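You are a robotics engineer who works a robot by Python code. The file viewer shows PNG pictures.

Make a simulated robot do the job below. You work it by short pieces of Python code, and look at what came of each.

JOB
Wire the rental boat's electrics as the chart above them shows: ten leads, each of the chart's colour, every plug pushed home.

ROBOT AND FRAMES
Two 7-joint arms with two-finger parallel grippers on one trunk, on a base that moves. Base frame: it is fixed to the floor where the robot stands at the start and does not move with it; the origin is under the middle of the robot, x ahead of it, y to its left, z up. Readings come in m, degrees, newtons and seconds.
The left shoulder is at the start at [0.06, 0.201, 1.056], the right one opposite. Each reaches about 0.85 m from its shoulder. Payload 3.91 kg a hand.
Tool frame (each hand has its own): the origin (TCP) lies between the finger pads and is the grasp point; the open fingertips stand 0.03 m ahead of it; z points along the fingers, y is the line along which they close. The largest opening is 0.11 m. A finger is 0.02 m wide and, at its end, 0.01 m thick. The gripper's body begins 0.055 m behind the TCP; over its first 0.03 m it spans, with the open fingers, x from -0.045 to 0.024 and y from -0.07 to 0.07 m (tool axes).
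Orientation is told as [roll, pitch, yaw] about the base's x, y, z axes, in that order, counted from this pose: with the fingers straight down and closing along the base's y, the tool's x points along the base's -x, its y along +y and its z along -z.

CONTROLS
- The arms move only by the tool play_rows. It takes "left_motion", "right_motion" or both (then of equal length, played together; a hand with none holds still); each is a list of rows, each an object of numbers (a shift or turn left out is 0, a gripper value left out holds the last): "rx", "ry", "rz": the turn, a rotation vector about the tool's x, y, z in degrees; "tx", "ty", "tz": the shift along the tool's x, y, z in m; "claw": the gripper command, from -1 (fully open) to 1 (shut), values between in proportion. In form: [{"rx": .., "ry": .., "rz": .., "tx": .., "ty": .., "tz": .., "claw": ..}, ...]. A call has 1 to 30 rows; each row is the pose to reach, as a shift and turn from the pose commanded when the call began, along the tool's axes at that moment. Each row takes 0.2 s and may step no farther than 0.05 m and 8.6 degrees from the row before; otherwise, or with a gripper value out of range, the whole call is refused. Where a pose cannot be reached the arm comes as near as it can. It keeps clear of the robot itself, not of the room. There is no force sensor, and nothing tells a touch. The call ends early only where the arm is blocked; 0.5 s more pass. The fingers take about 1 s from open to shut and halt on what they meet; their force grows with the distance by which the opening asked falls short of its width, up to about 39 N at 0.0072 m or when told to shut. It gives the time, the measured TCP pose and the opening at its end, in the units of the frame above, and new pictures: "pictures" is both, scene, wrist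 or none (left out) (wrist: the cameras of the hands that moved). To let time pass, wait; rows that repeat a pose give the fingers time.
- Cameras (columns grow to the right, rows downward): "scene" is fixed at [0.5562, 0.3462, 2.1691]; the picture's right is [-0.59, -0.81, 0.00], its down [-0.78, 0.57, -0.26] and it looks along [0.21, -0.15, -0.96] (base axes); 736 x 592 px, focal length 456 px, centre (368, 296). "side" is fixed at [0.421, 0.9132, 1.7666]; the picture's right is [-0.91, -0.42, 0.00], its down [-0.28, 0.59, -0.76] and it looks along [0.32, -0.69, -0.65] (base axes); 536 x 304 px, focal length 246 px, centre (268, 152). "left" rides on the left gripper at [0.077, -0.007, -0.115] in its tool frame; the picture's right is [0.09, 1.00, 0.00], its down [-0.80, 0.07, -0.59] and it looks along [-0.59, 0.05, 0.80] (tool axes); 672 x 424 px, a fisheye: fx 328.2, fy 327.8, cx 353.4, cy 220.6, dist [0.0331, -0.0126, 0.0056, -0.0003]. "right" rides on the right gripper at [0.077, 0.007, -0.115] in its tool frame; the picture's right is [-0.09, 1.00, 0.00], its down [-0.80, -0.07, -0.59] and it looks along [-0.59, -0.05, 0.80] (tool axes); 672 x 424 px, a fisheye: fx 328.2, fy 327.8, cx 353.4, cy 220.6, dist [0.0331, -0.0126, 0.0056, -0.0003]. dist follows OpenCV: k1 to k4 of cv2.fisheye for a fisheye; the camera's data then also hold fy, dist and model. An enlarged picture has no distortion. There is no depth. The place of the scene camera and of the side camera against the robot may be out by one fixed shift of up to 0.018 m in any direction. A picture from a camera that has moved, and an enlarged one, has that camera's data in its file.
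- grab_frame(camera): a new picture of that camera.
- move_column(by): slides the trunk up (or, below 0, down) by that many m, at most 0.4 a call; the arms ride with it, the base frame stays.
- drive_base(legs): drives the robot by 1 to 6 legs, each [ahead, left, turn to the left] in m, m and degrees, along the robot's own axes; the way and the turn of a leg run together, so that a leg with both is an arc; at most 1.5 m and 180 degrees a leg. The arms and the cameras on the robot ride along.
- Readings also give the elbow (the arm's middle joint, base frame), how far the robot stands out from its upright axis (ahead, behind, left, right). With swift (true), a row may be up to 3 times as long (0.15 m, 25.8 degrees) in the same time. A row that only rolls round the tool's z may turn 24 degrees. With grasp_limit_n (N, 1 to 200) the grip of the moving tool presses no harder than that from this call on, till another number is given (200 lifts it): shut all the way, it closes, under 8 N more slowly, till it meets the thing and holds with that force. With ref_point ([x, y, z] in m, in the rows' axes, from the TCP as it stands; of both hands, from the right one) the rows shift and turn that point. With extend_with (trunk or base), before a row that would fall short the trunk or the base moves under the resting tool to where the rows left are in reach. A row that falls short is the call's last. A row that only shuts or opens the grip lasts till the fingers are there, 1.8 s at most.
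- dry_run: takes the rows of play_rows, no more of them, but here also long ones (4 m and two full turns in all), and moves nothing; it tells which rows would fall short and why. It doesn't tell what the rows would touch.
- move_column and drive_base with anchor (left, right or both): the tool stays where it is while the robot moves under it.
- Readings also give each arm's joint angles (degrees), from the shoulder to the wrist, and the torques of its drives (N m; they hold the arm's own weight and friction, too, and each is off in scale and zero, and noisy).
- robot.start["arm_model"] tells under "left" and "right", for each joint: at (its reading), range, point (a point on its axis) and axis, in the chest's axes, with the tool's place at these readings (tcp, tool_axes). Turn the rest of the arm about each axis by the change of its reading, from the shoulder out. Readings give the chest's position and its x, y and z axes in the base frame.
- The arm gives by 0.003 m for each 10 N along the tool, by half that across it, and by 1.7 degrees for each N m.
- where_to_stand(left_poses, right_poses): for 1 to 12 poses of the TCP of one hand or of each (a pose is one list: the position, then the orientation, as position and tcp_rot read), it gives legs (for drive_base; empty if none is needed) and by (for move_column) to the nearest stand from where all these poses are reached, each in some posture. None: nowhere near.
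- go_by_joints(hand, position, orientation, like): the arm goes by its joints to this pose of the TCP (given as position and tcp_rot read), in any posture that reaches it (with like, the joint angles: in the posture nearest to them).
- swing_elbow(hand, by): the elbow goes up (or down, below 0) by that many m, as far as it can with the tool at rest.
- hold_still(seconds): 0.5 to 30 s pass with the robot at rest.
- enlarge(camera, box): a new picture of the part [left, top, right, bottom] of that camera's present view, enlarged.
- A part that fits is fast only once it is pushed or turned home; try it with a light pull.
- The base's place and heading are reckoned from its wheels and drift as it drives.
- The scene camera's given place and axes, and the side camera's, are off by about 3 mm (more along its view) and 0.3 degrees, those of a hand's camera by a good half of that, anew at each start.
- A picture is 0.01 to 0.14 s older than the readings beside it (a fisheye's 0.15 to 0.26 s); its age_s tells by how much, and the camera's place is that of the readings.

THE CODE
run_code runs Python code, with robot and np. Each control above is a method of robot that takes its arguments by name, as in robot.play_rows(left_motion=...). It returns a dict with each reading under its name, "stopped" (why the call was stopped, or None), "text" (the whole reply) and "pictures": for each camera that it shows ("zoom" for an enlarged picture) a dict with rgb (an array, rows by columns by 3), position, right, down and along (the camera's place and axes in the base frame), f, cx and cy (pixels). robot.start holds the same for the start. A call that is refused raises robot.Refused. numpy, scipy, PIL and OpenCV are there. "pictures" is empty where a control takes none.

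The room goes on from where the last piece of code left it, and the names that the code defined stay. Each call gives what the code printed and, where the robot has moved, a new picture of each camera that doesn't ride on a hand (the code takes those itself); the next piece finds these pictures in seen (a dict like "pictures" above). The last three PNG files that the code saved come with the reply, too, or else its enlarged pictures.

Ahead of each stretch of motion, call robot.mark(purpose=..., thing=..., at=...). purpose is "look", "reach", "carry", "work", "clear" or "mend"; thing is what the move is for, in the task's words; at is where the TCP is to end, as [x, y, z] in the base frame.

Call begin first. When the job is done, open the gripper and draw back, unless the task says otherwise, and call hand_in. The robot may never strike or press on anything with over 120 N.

Request:
begin()

```text
The code runs in /workdir/runs/start0.
time: 0.0
left_position: [0.4465, 0.3645, 1.1683]
left_tcp_rot: [0.1, 0.0, -0.1]
left_grip_width: 0.1102
left_joint angles: [6.1, 13.1, -0.8, 72.8, -19.7, 91.4, -7.8]
left_joint torques: [-4.02, -10.39, 2.14, -6.27, 0.06, -0.04, 0.05]
left_elbow: [0.1339, 0.3227, 1.361]
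right_position: [0.4427, -0.0405, 1.1951]
right_tcp_rot: [-0.1, 0.0, 0.0]
right_grip_width: 0.1098
right_joint angles: [-57.2, 31.0, -37.2, 69.0, -0.3, 93.4, 22.9]
right_joint torques: [-3.31, -8.66, 0.09, -7.4, -0.03, -0.06, 0.02]
right_elbow: [0.1536, -0.1615, 1.3784]
trunk travel left (down, up): [-0.5, 0.09]
robot x, y, heading: [-0.0009, 0.0009, -0.1]
stands out: [0.493, 0.287, 0.435, 0.296]
chest position: [0.002, 0.0012, 1.0601]
chest axes: [[1.0, 0.0, -0.0016], [0.0, 1.0, -0.0008], [0.0016, 0.0008, 1.0]]
at 0 s; pictures: scene, side
```

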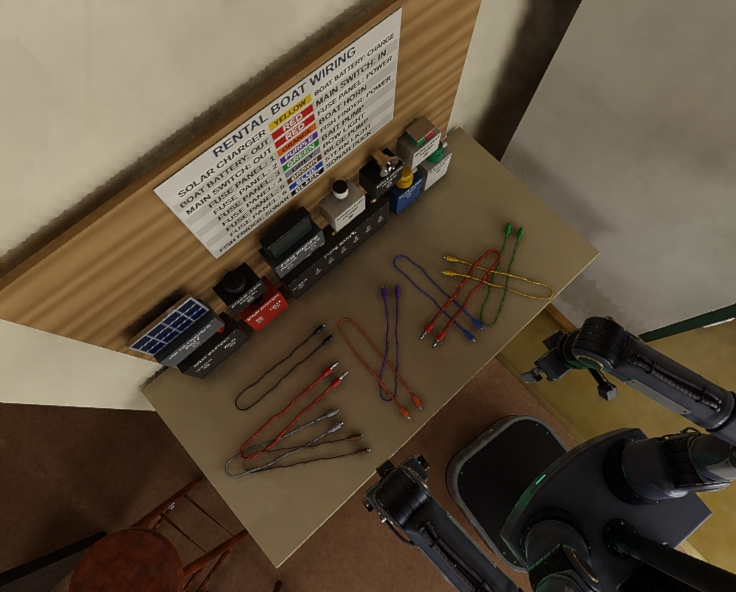

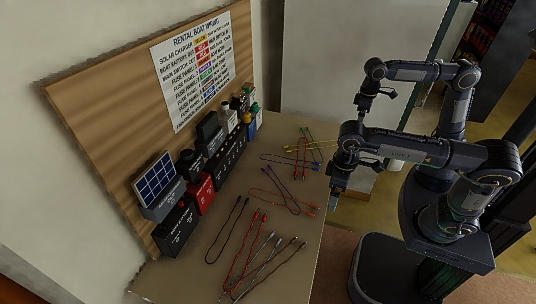

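```python
import numpy as np, cv2
from PIL import Image
print(robot.start.keys())
print(robot.start['arm_model'])
def save(p,name):
    Image.fromarray(np.asarray(p['rgb']).astype(np.uint8)).save(name)
r=robot.enlarge(camera='scene',box=[150,0,410,260])
print(r['text'])
z=r['pictures']['zoom']
print({k:(v if k!='rgb' else v.shape) for k,v in z.items()})
save(z,'a.png')
r=robot.enlarge(camera='side',box=[140,0,260,140]); save(r['pictures']['zoom'],'b.png')
```

```text
dict_keys(['stopped', 'text', 'time', 'left_position', 'left_tcp_rot', 'left_grip_width', 'left_joint angles', 'left_joint torques', 'left_elbow', 'right_position', 'right_tcp_rot', 'right_grip_width', 'right_joint angles', 'right_joint torques', 'right_elbow', 'trunk travel left (down, up)', 'robot x, y, heading', 'stands out', 'chest position', 'chest axes', 'pictures', 'arm_model'])
{'left': {'at': [6.1, 13.1, -0.78, 72.82, -19.73, 91.45, -7.83], 'range': [[-129.0, 129.0], [-84.0, 118.0], [-147.0, 147.0], [2.0, 152.0], [-164.0, 164.0], [-115.0, 115.0], [-172.0, 172.0]], 'point': [[0.0585, 0.1455, -0.1547], [0.0583, 0.2005, -0.0035], [0.081, 0.2366, 0.0885], [0.1339, 0.3208, 0.3032], [0.2328, 0.3344, 0.3059], [0.4429, 0.3633, 0.3118], [0.4431, 0.3634, 0.2418]], 'axis': [[-0.0016, 0.3421, 0.9397], [-0.1058, 0.9343, -0.3404], [-0.2238, -0.3559, -0.9073], [-0.119, 0.934, -0.337], [-0.9903, -0.1362, -0.0278], [-0.1363, 0.9907, 0.0005], [-0.0025, -0.0009, 1.0]], 'slides': [False, False, False, False, False, False, False], 'tcp': [0.4434, 0.3635, 0.1068], 'tool_axes': [[-1.0, -0.0001, -0.0025], [-0.0001, 1.0, 0.0009], [0.0025, 0.0009, -1.0]]}, 'right': {'at': [-57.16, 31.04, -37.19, 69.01, -0.29, 93.39, 22.88], 'range': [[-129.0, 129.0], [-84.0, 118.0], [-147.0, 147.0], [2.0, 152.0], [-164.0, 164.0], [-115.0, 115.0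], [-172.0, 172.0]], 'point': [[0.0585, -0.147, -0.155], [0.0583, -0.2023, -0.0038], [0.0865, -0.1909, 0.0929], [0.1523, -0.1643, 0.3186], [0.2441, -0.1256, 0.3248], [0.4392, -0.0434, 0.3379], [0.4394, -0.0433, 0.2679]], 'axis': [[0.0015, 0.3437, -0.9391], [-0.8405, 0.5093, 0.185], [0.2781, 0.1124, 0.954], [-0.3885, 0.9214, 0.0047], [0.9198, 0.3875, 0.0618], [-0.3882, 0.9216, -0.0004], [0.0026, 0.0007, -1.0]], 'slides': [False, False, False, False, False, False, False], 'tcp': [0.4398, -0.0432, 0.1329], 'tool_axes': [[-1.0, 0.0006, -0.0026], [0.0006, 1.0, 0.0007], [0.0026, 0.0007, -1.0]]}}
2.28 times; it has an f, cx and cy of its own
{'position': array([0.5562, 0.3462, 2.1691]), 'right': array([-0.5902, -0.8073,  0.    ]), 'down': array([-0.779 ,  0.5695, -0.2621]), 'along': array([ 0.2116, -0.1547, -0.965 ]), 'f': 1037.9, 'cx': 568.4, 'cy': 674.0, 'age_s': 0.098, 'rgb': (592, 736, 3)}
at 0 s; pictures: a.png, b.png
```

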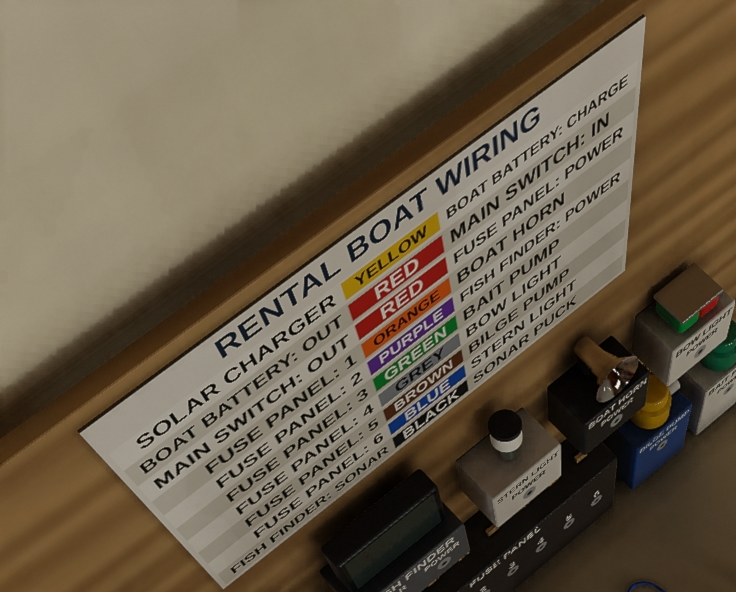

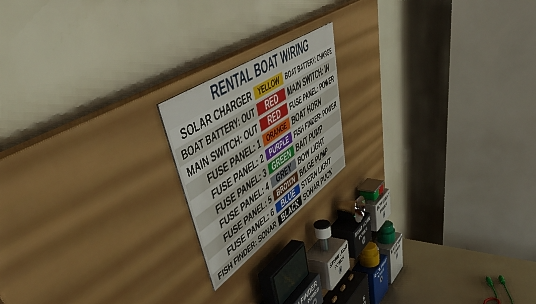

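```python
Z={}
def zoom(cam,box,name):
    r=robot.enlarge(camera=cam,box=box); z=r['pictures']['zoom']; Z[name]=z; save(z,name+'.png'); return z
zoom('scene',[120,260,280,389],'s1')
zoom('scene',[230,190,390,319],'s2')
zoom('scene',[320,100,480,229],'s3');
```

```text
at 0 s; pictures: s1.png, s2.png, s3.png
```

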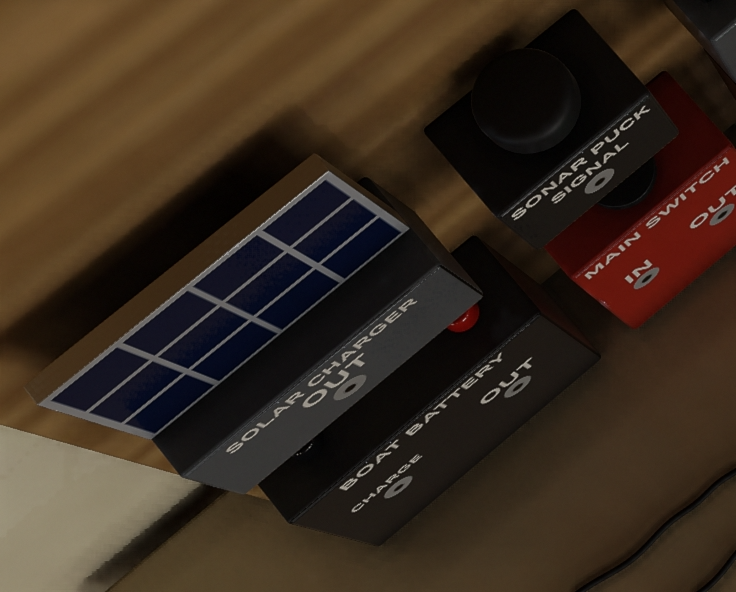

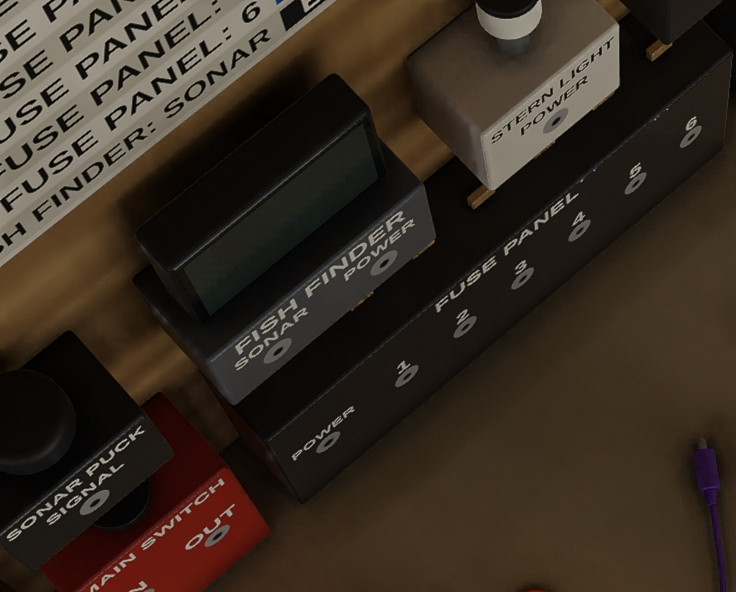

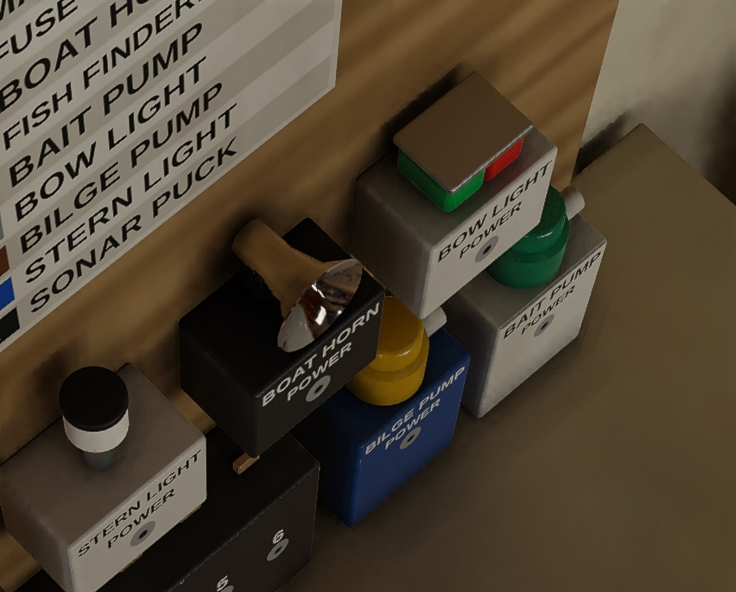

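```python
zoom('side',[120,170,260,270],'d1')
zoom('side',[165,130,275,210],'d2')
zoom('side',[190,80,290,160],'d3');
```

```text
at 0 s; pictures: d1.png, d2.png, d3.png
```

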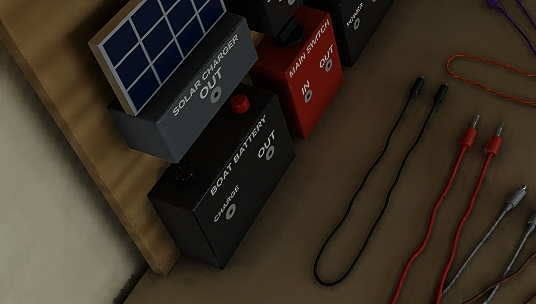

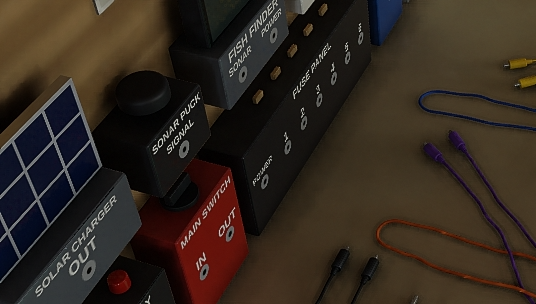

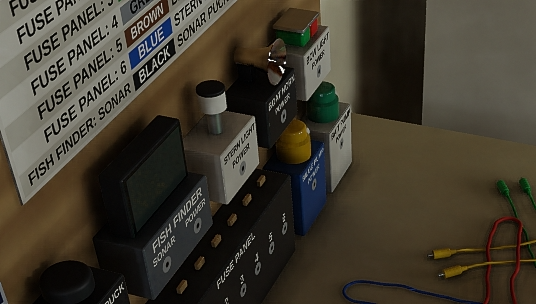

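```python
zoom('scene',[210,305,400,490],'l1')
zoom('scene',[320,240,470,430],'l2')
zoom('scene',[390,210,560,360],'l3');
```

```text
at 0 s; pictures: l1.png, l2.png, l3.png
```

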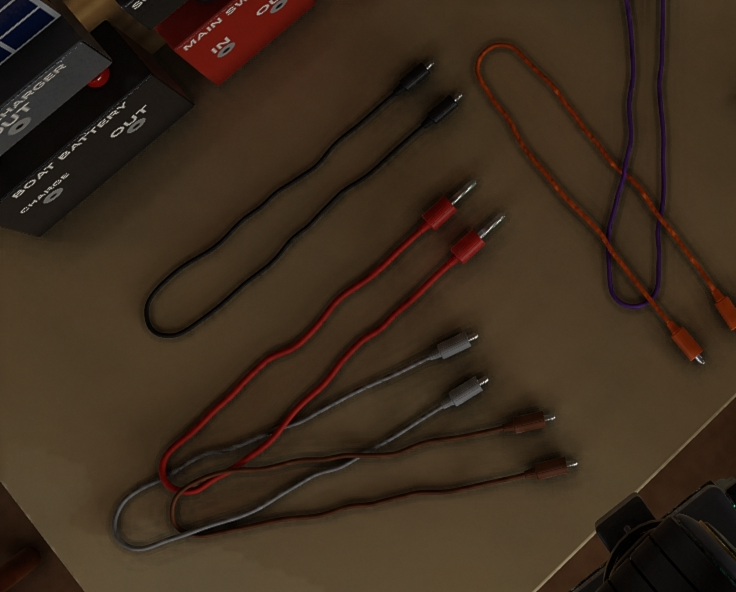

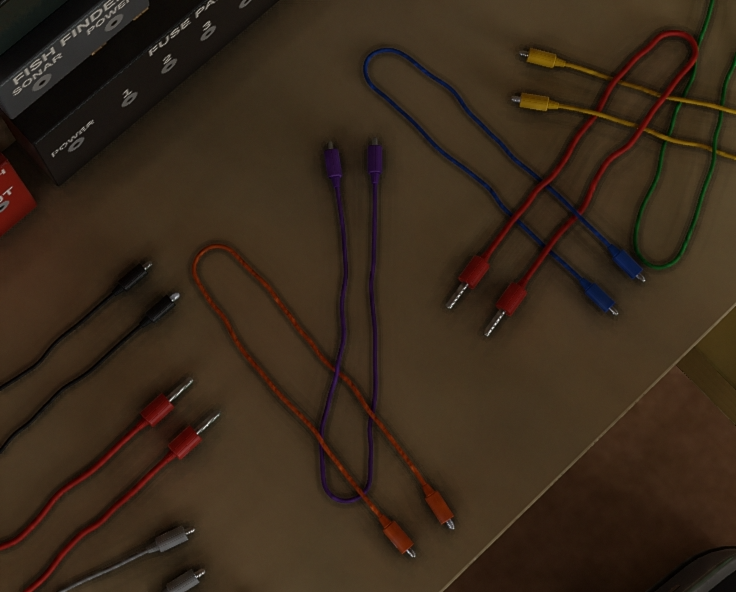

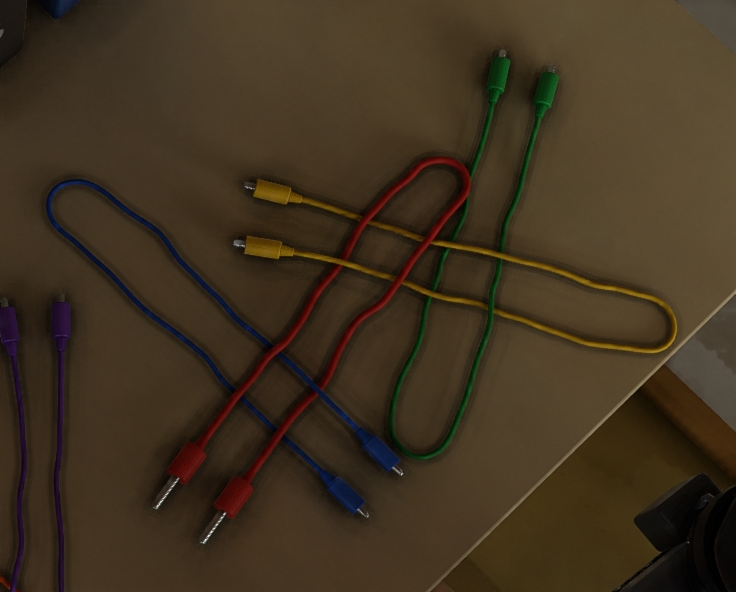

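```python
for c in ['left','right']:
    r=robot.grab_frame(camera=c); p=r['pictures'][c]; Z[c+'0']=p; save(p,c+'0.png'); print({k:(v if k!='rgb' else v.shape) for k,v in p.items()})
zoom('side',[190,120,350,304],'d4');
```

```text
{'position': array([0.3721, 0.3568, 1.2824]), 'right': array([-8.88e-02,  9.96e-01, -9.00e-04]), 'down': array([0.801 , 0.072 , 0.5943]), 'along': array([ 0.592 ,  0.052 , -0.8042]), 'f': 328.2, 'cx': 353.4, 'cy': 220.6, 'fy': 327.8, 'dist': array([ 0.0331, -0.0126,  0.0056, -0.0003]), 'model': 'fisheye', 'age_s': 0.203, 'rgb': (424, 672, 3)}
{'position': array([ 0.3677, -0.034 ,  1.3101]), 'right': array([ 0.0876,  0.9962, -0.0025]), 'down': array([ 0.8015, -0.069 ,  0.5941]), 'along': array([ 0.5916, -0.0541, -0.8044]), 'f': 328.2, 'cx': 353.4, 'cy': 220.6, 'fy': 327.8, 'dist': array([ 0.0331, -0.0126,  0.0056, -0.0003]), 'model': 'fisheye', 'age_s': 0.203, 'rgb': (424, 672, 3)}
at 0 s; pictures: left0.png, right0.png, d4.png
```

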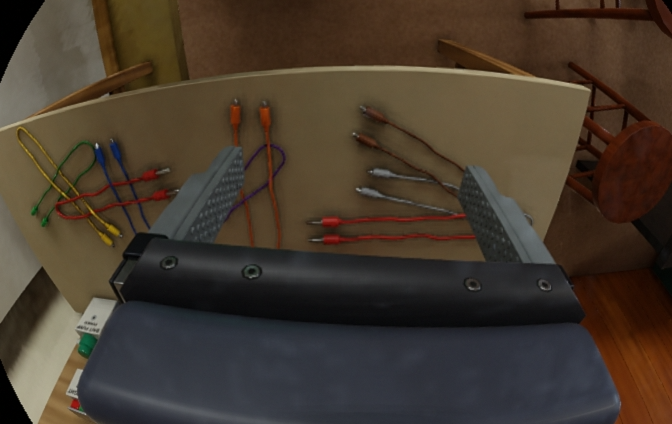

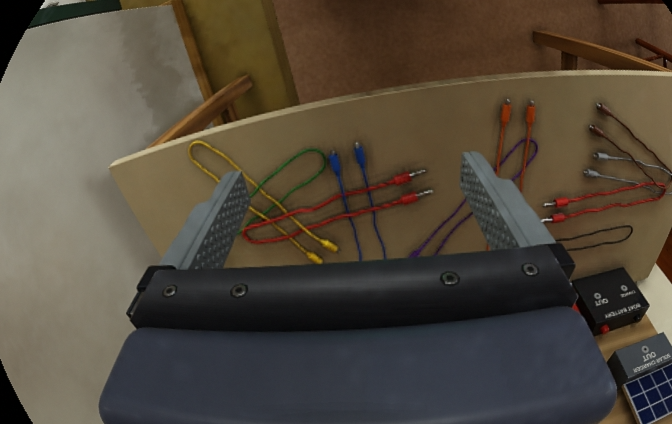

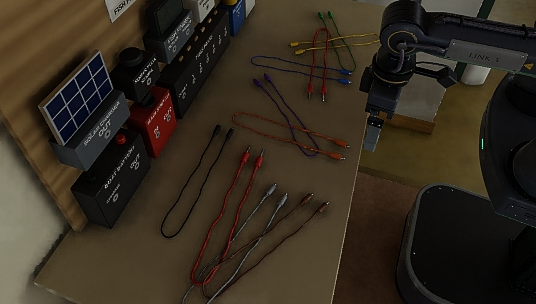

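```python
from scipy.spatial.transform import Rotation as Rot
from scipy.optimize import least_squares
def ray(p,u,v):
    if p.get('model')=='fisheye':
        K=np.array([[p['f'],0,p['cx']],[0,p['fy'],p['cy']],[0,0,1.]])
        x,y=cv2.fisheye.undistortPoints(np.array([[[u,v]]],float),K,np.array(p['dist'],float))[0,0]
    else:
        x=(u-p['cx'])/p['f']; y=(v-p['cy'])/p['f']
    d=np.array(p['right'])*x+np.array(p['down'])*y+np.array(p['along'])
    return np.array(p['position'],float),d/np.linalg.norm(d)
def proj(p,X):
    X=np.asarray(X,float)-np.array(p['position'])
    c=np.stack([X@np.array(p['right']),X@np.array(p['down']),X@np.array(p['along'])],-1)
    if p.get('model')=='fisheye':
        r=np.hypot(c[...,0],c[...,1]); th=np.arctan2(r,c[...,2]); k=p['dist']
        td=th*(1+k[0]*th**2+k[1]*th**4+k[2]*th**6+k[3]*th**8); s=td/np.maximum(r,1e-12)
        return np.stack([p['cx']+p['f']*s*c[...,0],p['cy']+p['fy']*s*c[...,1]],-1)
    return np.stack([p['cx']+p['f']*c[...,0]/c[...,2],p['cy']+p['f']*c[...,1]/c[...,2]],-1)
def tri(rays):
    A=np.zeros((3,3));b=np.zeros(3)
    for o,d in rays:
        M=np.eye(3)-np.outer(d,d);A+=M;b+=M@o
    X=np.linalg.solve(A,b)
    return X,[round(float(np.linalg.norm(np.cross(X-o,d))),4) for o,d in rays]
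def onz(p,u,v,z):
    o,d=ray(p,u,v); return o+d*(z-o[2])/d[2]
def onx(p,u,v,x):
    o,d=ray(p,u,v); return o+d*(x-o[0])/d[0]
np.set_printoptions(precision=4,suppress=True,linewidth=150)
obs={'solar':[('s1',349,387),('d1',216,96)],'charge':[('s1',398,487),('d1',231,211)],'batout':[('s1',517,386),('d1',270,153)],
'swin':[('s1',646,278),('d1',308,96)],'swout':[('s2',217,536),('d1',329,65)],'puck':[('s1',599,181),('d2',184,149)],
'ffsonar':[('s2',278,351),('d2',243,74)],'ffpower':[('s2',384,262),('d2',274,36)],'fpp':[('s2',328,442),('d2',265,182)],
'f1':[('s2',406,376),('d2',287,147)],'f2':[('s2',464,326),('d2',304,123)],'f3':[('s2',522,278),('d2',319,100)],'f4':[('s2',579,230),('d2',334,79)],'f5':[('s2',635,182),('d2',347,58)],'f6':[('s2',690,136),('d2',360,39)],
'stern':[('s2',555,121),('d3',242,168)],'horn':[('s3',318,388),('d3',284,118)],'bow':[('s3',487,249),('d3',319,70)],'bilge':[('s3',410,437),('d3',314,184)],'bait':[('s3',544,325),('d3',342,140)]}
S0={}
for k,v in obs.items():
    X,e=tri([ray(Z[n],a,b) for n,a,b in v]); S0[k]=X; print(k,X,e)
print('plug',tri([ray(Z['l1'],430,64),ray(Z['d1'],421,79)]))
print('plug',tri([ray(Z['l1'],474,184),ray(Z['d1'],478,115)]))
print('hand',tri([ray(Z['left0'],236,100),ray(Z['right0'],508,99)]), tri([ray(Z['left0'],265,101),ray(Z['right0'],532,100)]))
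print('fixed',tri([ray(Z['l2'],452,528),ray(Z['d4'],350,146)]),tri([ray(Z['l2'],413,556),ray(Z['d4'],346,158)]))
```

```text
solar [0.9381 0.5748 1.0886] [0.0011, 0.0011]
charge [0.9306 0.6186 0.9169] [0.0003, 0.0003]
batout [0.9416 0.5301 0.9134] [0.0002, 0.0002]
swin [0.9527 0.4314 0.9122] [0.0002, 0.0002]
swout [0.9585 0.3719 0.9126] [0.0002, 0.0002]
puck [0.9561 0.4109 1.0888] [0.0002, 0.0002]
ffsonar [0.97   0.2846 1.0875] [0.0002, 0.0002]
ffpower [0.9794 0.2081 1.0846] [0.0002, 0.0002]
fpp [0.9696 0.2824 0.9088] [0.0002, 0.0002]
f1 [0.977  0.2185 0.9096] [0.0009, 0.0009]
f2 [0.9825 0.1693 0.9084] [0.0002, 0.0002]
f3 [0.9879 0.1206 0.9081] [0.0007, 0.0007]
f4 [0.9936 0.0711 0.9057] [0.0004, 0.0004]
f5 [0.9998 0.0222 0.9056] [0.0009, 0.0009]
f6 [ 1.0053 -0.0265  0.9042] [0.001, 0.001]
stern [0.9931 0.0828 1.0854] [0.0007, 0.0007]
horn [ 1.0094 -0.0546  1.0795] [0.0, 0.0]
bow [ 1.0216 -0.1861  1.0859] [0.0009, 0.0009]
bilge [ 1.0175 -0.1459  0.9057] [0.0009, 0.0009]
bait [ 1.0266 -0.265   0.9159] [0.0011, 0.0011]
plug (array([0.8528, 0.2912, 0.8444]), [0.0018, 0.0018])
plug (array([0.7371, 0.3224, 0.8565]), [0.0022, 0.0022])
hand (array([0.5067, 0.197 , 0.8257]), [0.0005, 0.0005]) (array([0.5073, 0.2411, 0.8258]), [0.0004, 0.0004])
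fixed (array([0.4911, 0.2078, 0.8523]), [0.0015, 0.0015]) (array([0.4912, 0.2508, 0.8534]), [0.0002, 0.0002])
at 0 s; pictures: none, as the robot has not moved
```

```python
def bright(z,name,g=0.6):
    im=(np.asarray(z['rgb'])/255.)**g*255; Image.fromarray(im.astype(np.uint8)).save(name+'.png')
z=zoom('scene',[400,380,736,592],'rb'); bright(z,'rb')
z=zoom('side',[300,100,536,304],'rb2'); bright(z,'rb2')
z=zoom('scene',[215,400,338,499],'x1'); bright(z,'x1')
```

```text
at 0 s; pictures: rb.png, rb2.png, x1.png
```

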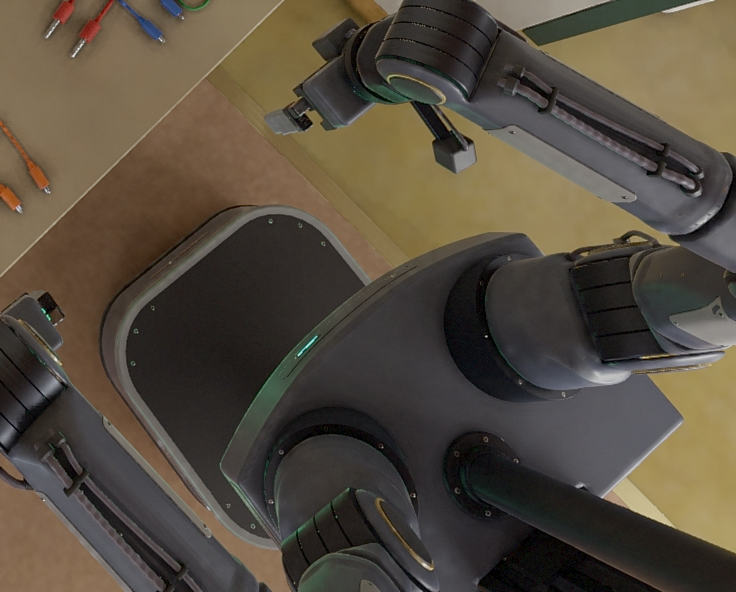

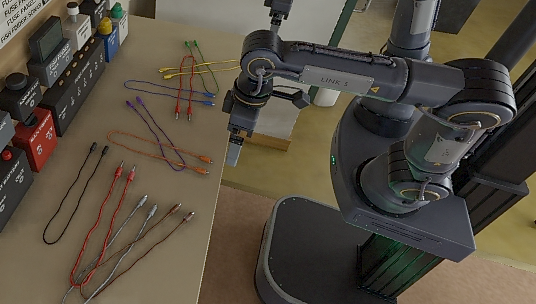

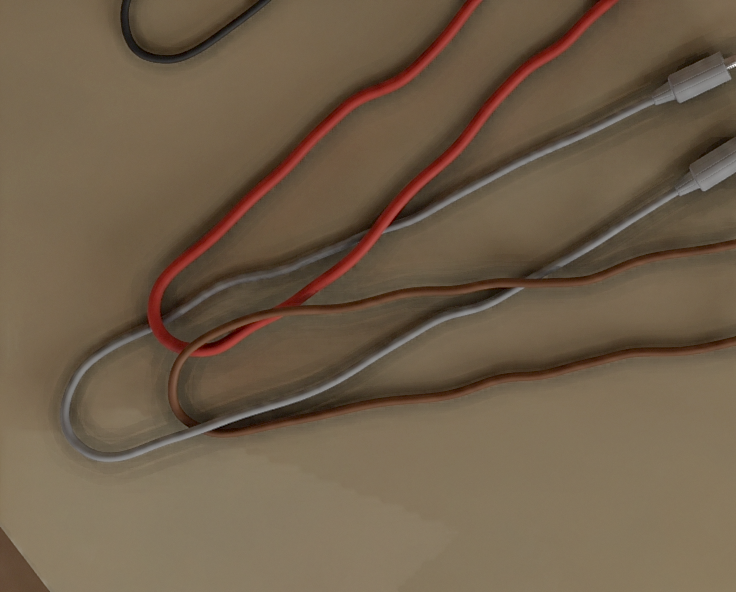

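```python
z=zoom('left',[200,80,320,170],'h1'); print({k:(v if k!='rgb' else v.shape) for k,v in z.items()})
z=zoom('left',[295,90,475,250],'h2')
z=zoom('right',[300,130,450,230],'h3')
```

```text
{'position': array([0.3721, 0.3568, 1.2824]), 'right': array([-0.0888,  0.996 , -0.0009]), 'down': array([0.801 , 0.072 , 0.5943]), 'along': array([ 0.592 ,  0.052 , -0.8042]), 'f': 1558.7, 'cx': 832.0, 'cy': 839.4, 'age_s': 0.203, 'rgb': (672, 672, 3)}
at 0 s; pictures: h1.png, h2.png, h3.png
```

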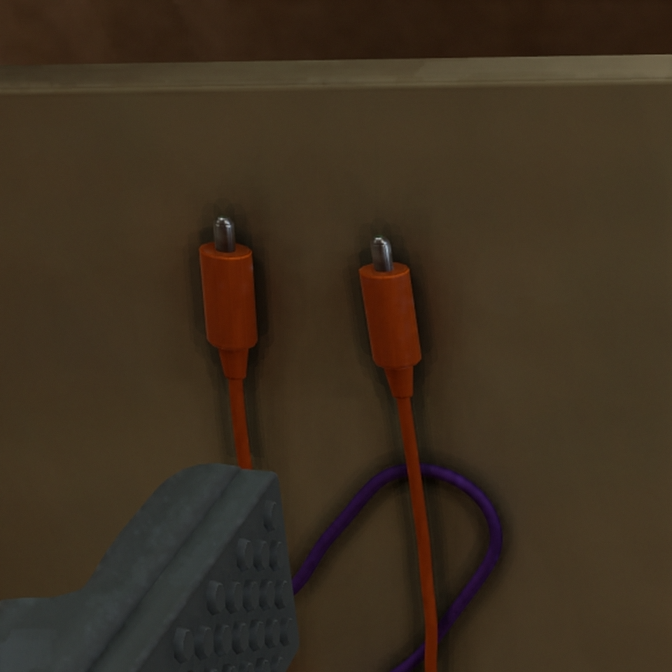

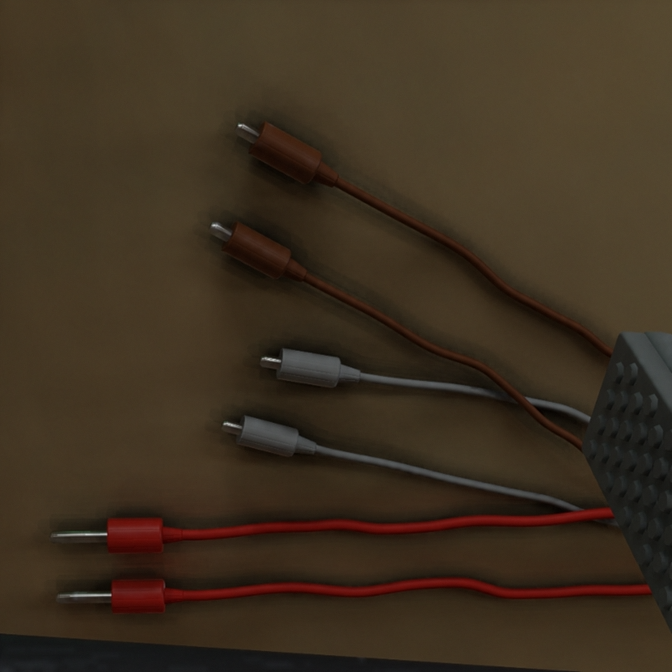

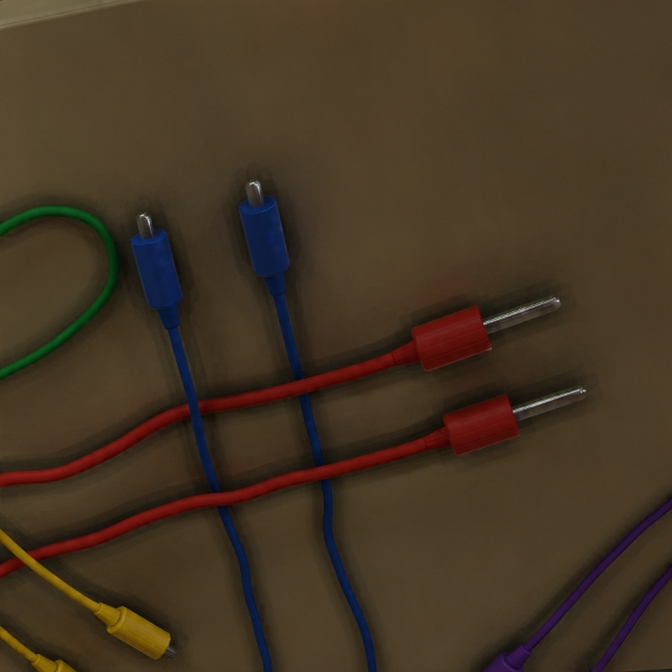

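```python
print('chest led',tri([ray(Z['rb'],307,346),ray(Z['rb2'],333,162)]))
print('chest corner',tri([ray(Z['rb'],221,466),ray(Z['rb2'],353,212)]))
sc=robot.start['pictures']['scene']; sd=robot.start['pictures']['side']
for uv in [(276,568),(599,251),(461,127),(141,389)]: print('table',onz(sc,*uv,0.845))
for uv in [(105,330),(250,207),(170,255)]: print('base',onz(Z['rb'],*uv,0.25))
def zoomat(cam,X,half,name=None,ref=None):
    if ref is None: ref=robot.grab_frame(camera=cam)['pictures'][cam]
    u,v=proj(ref,X); H,W=ref['rgb'].shape[:2]
    hw=half; hh=half*(H/W if cam in('scene','side') else 1)
    u=np.clip(u,hw,W-hw); v=np.clip(v,hh,H-hh)
    z=robot.enlarge(camera=cam,box=[int(round(u-hw)),int(round(v-hh)),int(round(u+hw)),int(round(v+hh))])['pictures']['zoom']
    if name: Z[name]=z
    return z
z=zoomat('left',[0.94,0.53,0.9],56,'t1');bright(z,'t1')
z=zoom('right',[572,262,672,362],'t2');bright(z,'t2')
z=zoom('left',[50,295,150,395],'t3');bright(z,'t3')
```

```text
chest led (array([0.1636, 0.0656, 0.8614]), [0.0044, 0.0044])
chest corner (array([0.1249, 0.2392, 0.889 ]), [0.0037, 0.0037])
table [0.3978 0.7572 0.845 ]
table [ 0.5412 -0.5281  0.845 ]
table [ 1.136  -0.4633  0.845 ]
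table [1.0068 0.8188 0.845 ]
base [0.2082 0.2096 0.25  ]
base [ 0.2164 -0.1424  0.25  ]
base [0.2385 0.0323 0.25  ]
at 0 s; pictures: t1.png, t2.png, t3.png
```

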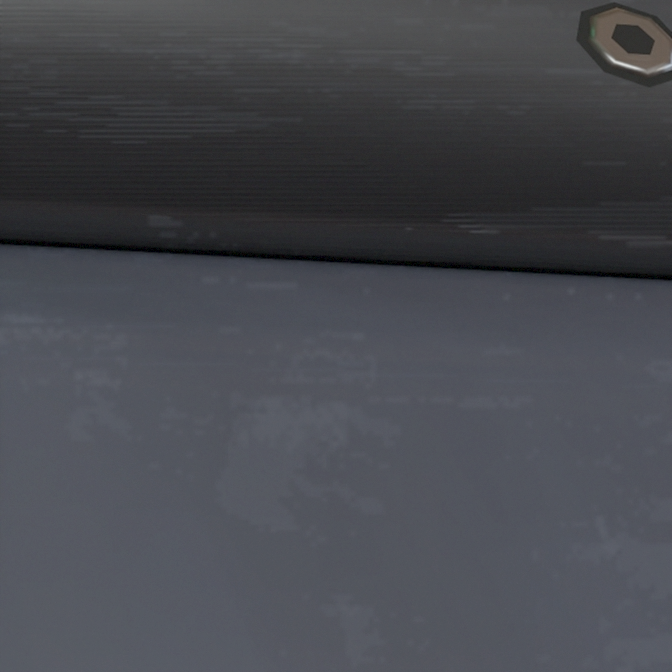

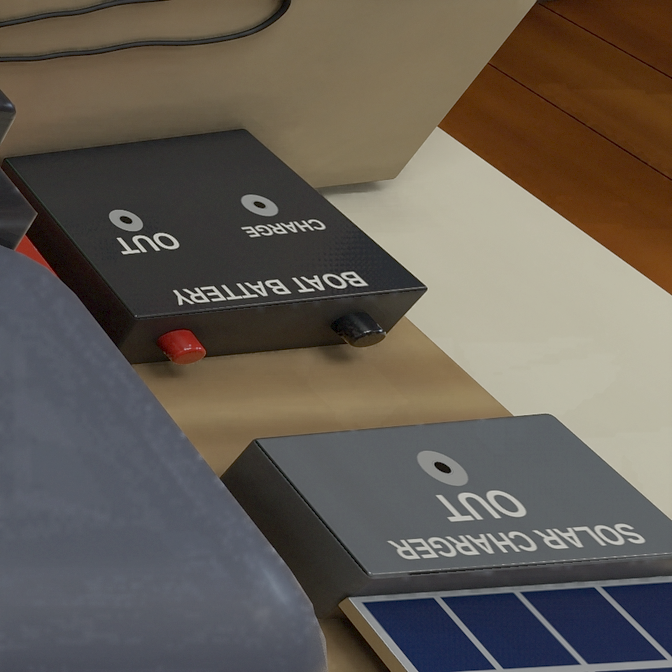

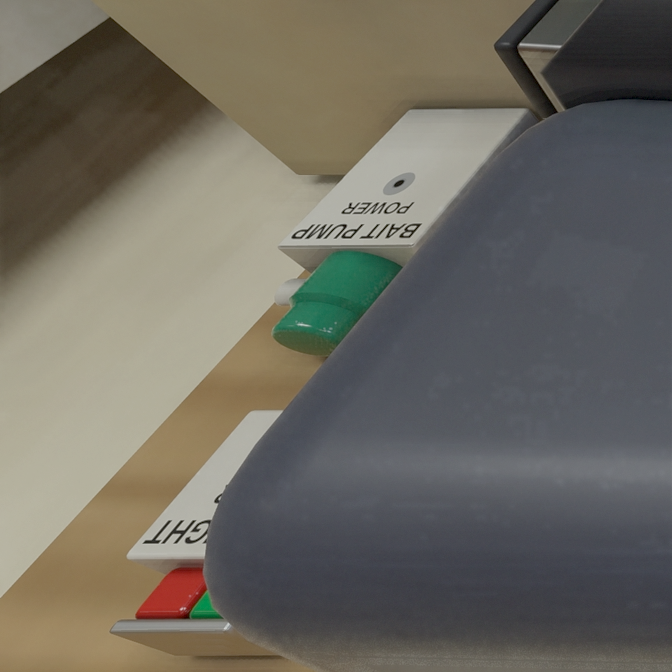

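```python
pl={'black1':('l1',415,78),'black2':('l1',443,110),'redL1':('l1',440,211),'redL2':('l1',468,246),'grey1':('l1',455,346),'grey2':('l1',467,392),'brown1':('l1',527,423),'brown2':('l1',549,468),
'orange1':('l2',398,537),'orange2':('l2',440,508),'purple1':('l2',333,163),'purple2':('l2',375,160),'blue1':('l3',345,496),'blue2':('l3',379,452),'redR1':('l3',187,462),'redR2':('l3',233,497),
'yellow1':('l3',272,192),'yellow2':('l3',264,246),'green1':('l3',499,73),'green2':('l3',546,90)}
P0={k:onz(Z[n],u,v,0.852) for k,(n,u,v) in pl.items()}
off=np.array([0.0155,-0.01,-0.026])
refs={'scene':sc,'side':sd,'left':Z['left0'],'right':Z['right0']}
tiles={}
for cam in refs:
    row=[]
    for k,X in P0.items():
        Xc=X+(off if cam in('left','right') else 0)
        u,v=proj(refs[cam],Xc); H,W=refs[cam]['rgb'].shape[:2]
        if not(5<u<W-5 and 5<v<H-5): row.append(np.zeros((160,160,3),np.uint8)); continue
        z=zoomat(cam,Xc,{'scene':61,'side':44,'left':50,'right':50}[cam],cam+'_'+k,refs[cam])
        u,v=proj(z,Xc); s=z['f']/np.dot(Xc-z['position'],z['along'])*0.032
        M=np.array([[80/s,0,80-u*80/s],[0,80/s,80-v*80/s]])
        t=cv2.warpAffine(np.ascontiguousarray(z['rgb']),M,(160,160),flags=cv2.INTER_CUBIC); tiles[cam,k]=(z,M)
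        row.append(((t/255.)**0.7*255).astype(np.uint8))
    im=np.vstack([np.hstack(row[i*5:i*5+5]) for i in range(4)])
    Image.fromarray(im).save('m_'+cam+'.png')
Image.fromarray(np.hstack([np.asarray(Image.open('m_scene.png')),np.asarray(Image.open('m_side.png'))])).save('mA.png')
Image.fromarray(np.hstack([np.asarray(Image.open('m_left.png')),np.asarray(Image.open('m_right.png'))])).save('mB.png')
```

```text
at 0 s; pictures: m_right.png, mA.png, mB.png
```

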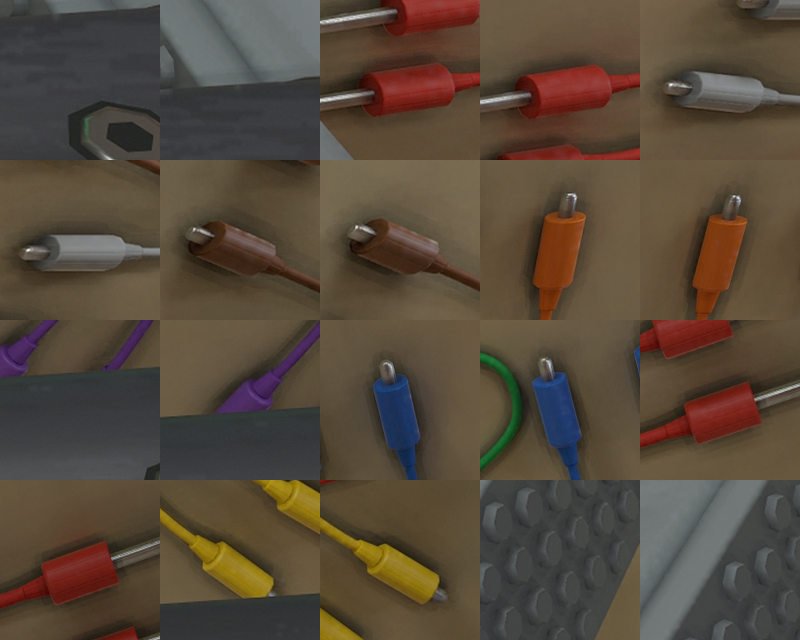

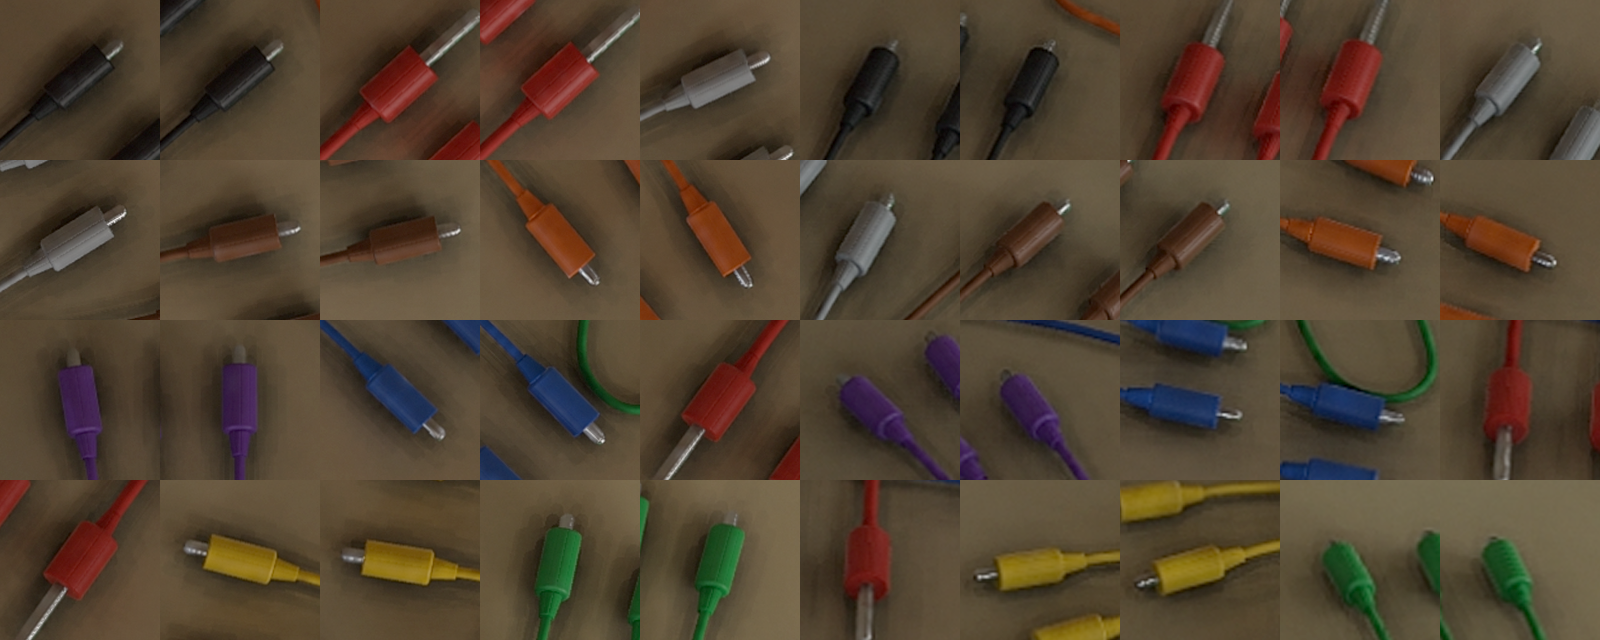

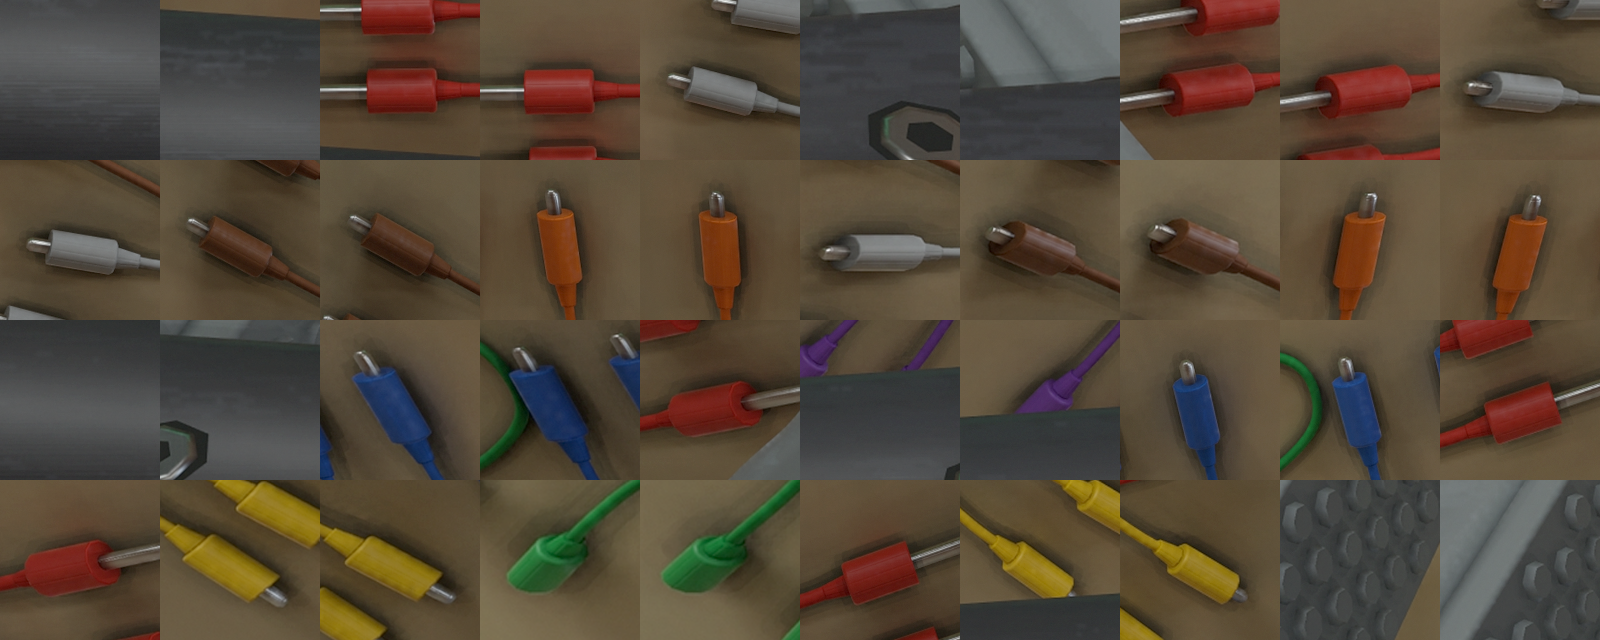

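```python
from scipy import ndimage as ndi
def feat(im):
    a=np.log(np.asarray(im,float)+6)
    m=a.mean(-1,keepdims=True)
    return np.concatenate([a-m,0.25*m],-1)
skip={('left',k) for k in['black1','black2','purple1','purple2']}|{('right',k) for k in['black1','black2','purple1','purple2','green1','green2','yellow1']}
OB=[]
vis={}
for (cam,k),(z,M) in tiles.items():
    if (cam,k) in skip: continue
    t=cv2.warpAffine(np.ascontiguousarray(z['rgb']),M,(160,160),flags=cv2.INTER_CUBIC,borderMode=cv2.BORDER_REPLICATE)
    F=feat(cv2.GaussianBlur(t,(0,0),0.8)); fg=np.median(F[76:92,70:86].reshape(-1,4),0); bg=np.median(F.reshape(-1,4),0)
    w=((F-bg)@(fg-bg))/np.dot(fg-bg,fg-bg); m=ndi.binary_fill_holes(w>0.5).astype(np.uint8)
    m=cv2.morphologyEx(m,cv2.MORPH_OPEN,cv2.getStructuringElement(cv2.MORPH_ELLIPSE,(27,27)))
    lab,n=ndi.label(m); 
    if lab[84,78]==0: print('none',cam,k); continue
    m=lab==lab[84,78]; cy,cx=ndi.center_of_mass(m)
    u,v=(cx-M[0,2])/M[0,0],(cy-M[1,2])/M[1,1]
    OB.append((cam,k,z,u,v))
for k,v in obs.items():
    for n,a,b in v: OB.append(('scene' if n[0]=='s' else 'side',k,Z[n],a,b))
OB+= [('right','batout',Z['t2'],126,220),('right','charge',Z['t2'],260,205),('right','solar',Z['t2'],443,467),('left','bait',Z['t3'],399,183)]
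names=list(P0)+list(S0); cams=['scene','side','left','right']
def corr(p,dt,dr):
    R=Rot.from_rotvec(dr).as_matrix(); q=dict(p); q['position']=np.array(p['position'])+dt
    for a in('right','down','along'): q[a]=R@np.array(p[a])
    return q
def res(x,verbose=False):
    sh=x[:3]; C=x[3:27].reshape(4,6); tz=x[27]; X=x[28:].reshape(-1,3); out=[]
    for cam,k,z,u,v in OB:
        i=cams.index(cam); q=corr(z,C[i,:3]+(sh if i<2 else 0),C[i,3:]); Xk=X[names.index(k)]
        e=(proj(q,Xk)-[u,v])*np.dot(Xk-q['position'],q['along'])/q['f']; out+=list(e/0.0005)
        if verbose and np.abs(e).max()>0.0009: print(cam,k,e)
    out+=list(sh/0.01)
    for i in range(4): out+=list(C[i,:3]/(0.0025 if i<2 else 0.0012))+list(C[i,3:]/np.radians(0.2 if i<2 else 0.12))
    for j,k in enumerate(P0): out.append((X[j,2]-tz-(0.0088 if 'red' in k else 0.0072))/0.0005)
    return np.array(out)
x0=np.concatenate([np.zeros(27),[0.82],np.array([ (P0[k] if k in P0 else S0[k])+off for k in names]).ravel()])
s=least_squares(res,x0,loss='soft_l1'); x=s.x; res(x,True)
print('shift',x[:3],'table',x[27]); C=x[3:27].reshape(4,6); print(C[:,:3]); print(np.degrees(C[:,3:]))
XB=dict(zip(names,x[28:].reshape(-1,3)))
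for k in XB: print(k,XB[k])
FIX={c:(C[i,:3]+x[:3],C[i,3:]) for i,c in enumerate(cams[:2])}
```

```text
none scene grey1
none scene grey2
scene brown1 [-0.0018  0.0015]
side brown2 [-0.0009  0.0001]
side redR1 [0.     0.0014]
side redR2 [0.     0.0015]
right redL2 [-0.0009  0.0006]
right brown1 [-0.0015 -0.0002]
right brown2 [ 0.0054 -0.0023]
side bait [-0.0006  0.0045]
shift [ 0.0138 -0.0051 -0.0129] table 0.8208672897181819
[[ 0.0019 -0.0007 -0.0089]
 [-0.0011  0.0004  0.003 ]
 [ 0.0003  0.     -0.0005]
 [-0.0005  0.      0.0006]]
[[-0.1632 -0.1147 -0.0438]
 [ 0.0555  0.0861  0.0194]
 [ 0.0242 -0.0151  0.1649]
 [ 0.0379  0.0948 -0.1044]]
black1 [0.866  0.3008 0.828 ]
black2 [0.8264 0.2972 0.828 ]
redL1 [0.751  0.3532 0.83  ]
redL2 [0.7122 0.3496 0.8299]
grey1 [0.6481 0.4094 0.8281]
grey2 [0.6107 0.424  0.8278]
brown1 [0.5589 0.3928 0.8282]
brown2 [0.5182 0.4    0.8277]
orange1 [0.5324 0.2418 0.8274]
orange2 [0.5308 0.1956 0.8278]
purple1 [0.844  0.0808 0.828 ]
purple2 [0.8234 0.046  0.8279]
blue1 [ 0.5936 -0.0438  0.8278]
blue2 [ 0.6028 -0.0858  0.8283]
redR1 [0.681  0.0347 0.8304]
redR2 [0.6402 0.0225 0.8305]
yellow1 [ 0.8085 -0.1512  0.8281]
yellow2 [ 0.7779 -0.1171  0.8284]
green1 [ 0.7798 -0.3562  0.8279]
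green2 [ 0.748  -0.3784  0.8279]
solar [0.956  0.5659 1.0689]
charge [0.951  0.6097 0.8901]
batout [0.9608 0.5207 0.8896]
swin [0.971  0.4217 0.8902]
swout [0.9765 0.3621 0.8915]
puck [0.9732 0.4017 1.0703]
ffsonar [0.9863 0.2756 1.0706]
ffpower [0.9953 0.1994 1.0684]
fpp [0.987  0.2726 0.8889]
f1 [0.994  0.2088 0.8906]
f2 [0.9994 0.1596 0.8898]
f3 [1.0045 0.1111 0.89  ]
f4 [1.01   0.0618 0.8881]
f5 [1.016  0.013  0.8884]
f6 [ 1.0214 -0.0356  0.8873]
stern [1.0083 0.0748 1.0704]
horn [ 1.0243 -0.062   1.0651]
bow [ 1.0358 -0.1926  1.0723]
bilge [ 1.0331 -0.1545  0.8897]
bait [ 1.0449 -0.2773  0.8921]
at 0 s; pictures: none, as the robot has not moved
```

```python
z=zoom('left',[150,135,270,255],'fa');bright(z,'fa')
z=zoom('left',[440,155,560,275],'fb');bright(z,'fb')
z=zoom('side',[375,130,464,180],'fc');
z=zoomat('side',[0.4465,0.3645,1.21],50,'fc');bright(z,'fc')
```

```text
at 0 s; pictures: fa.png, fb.png, fc.png
```

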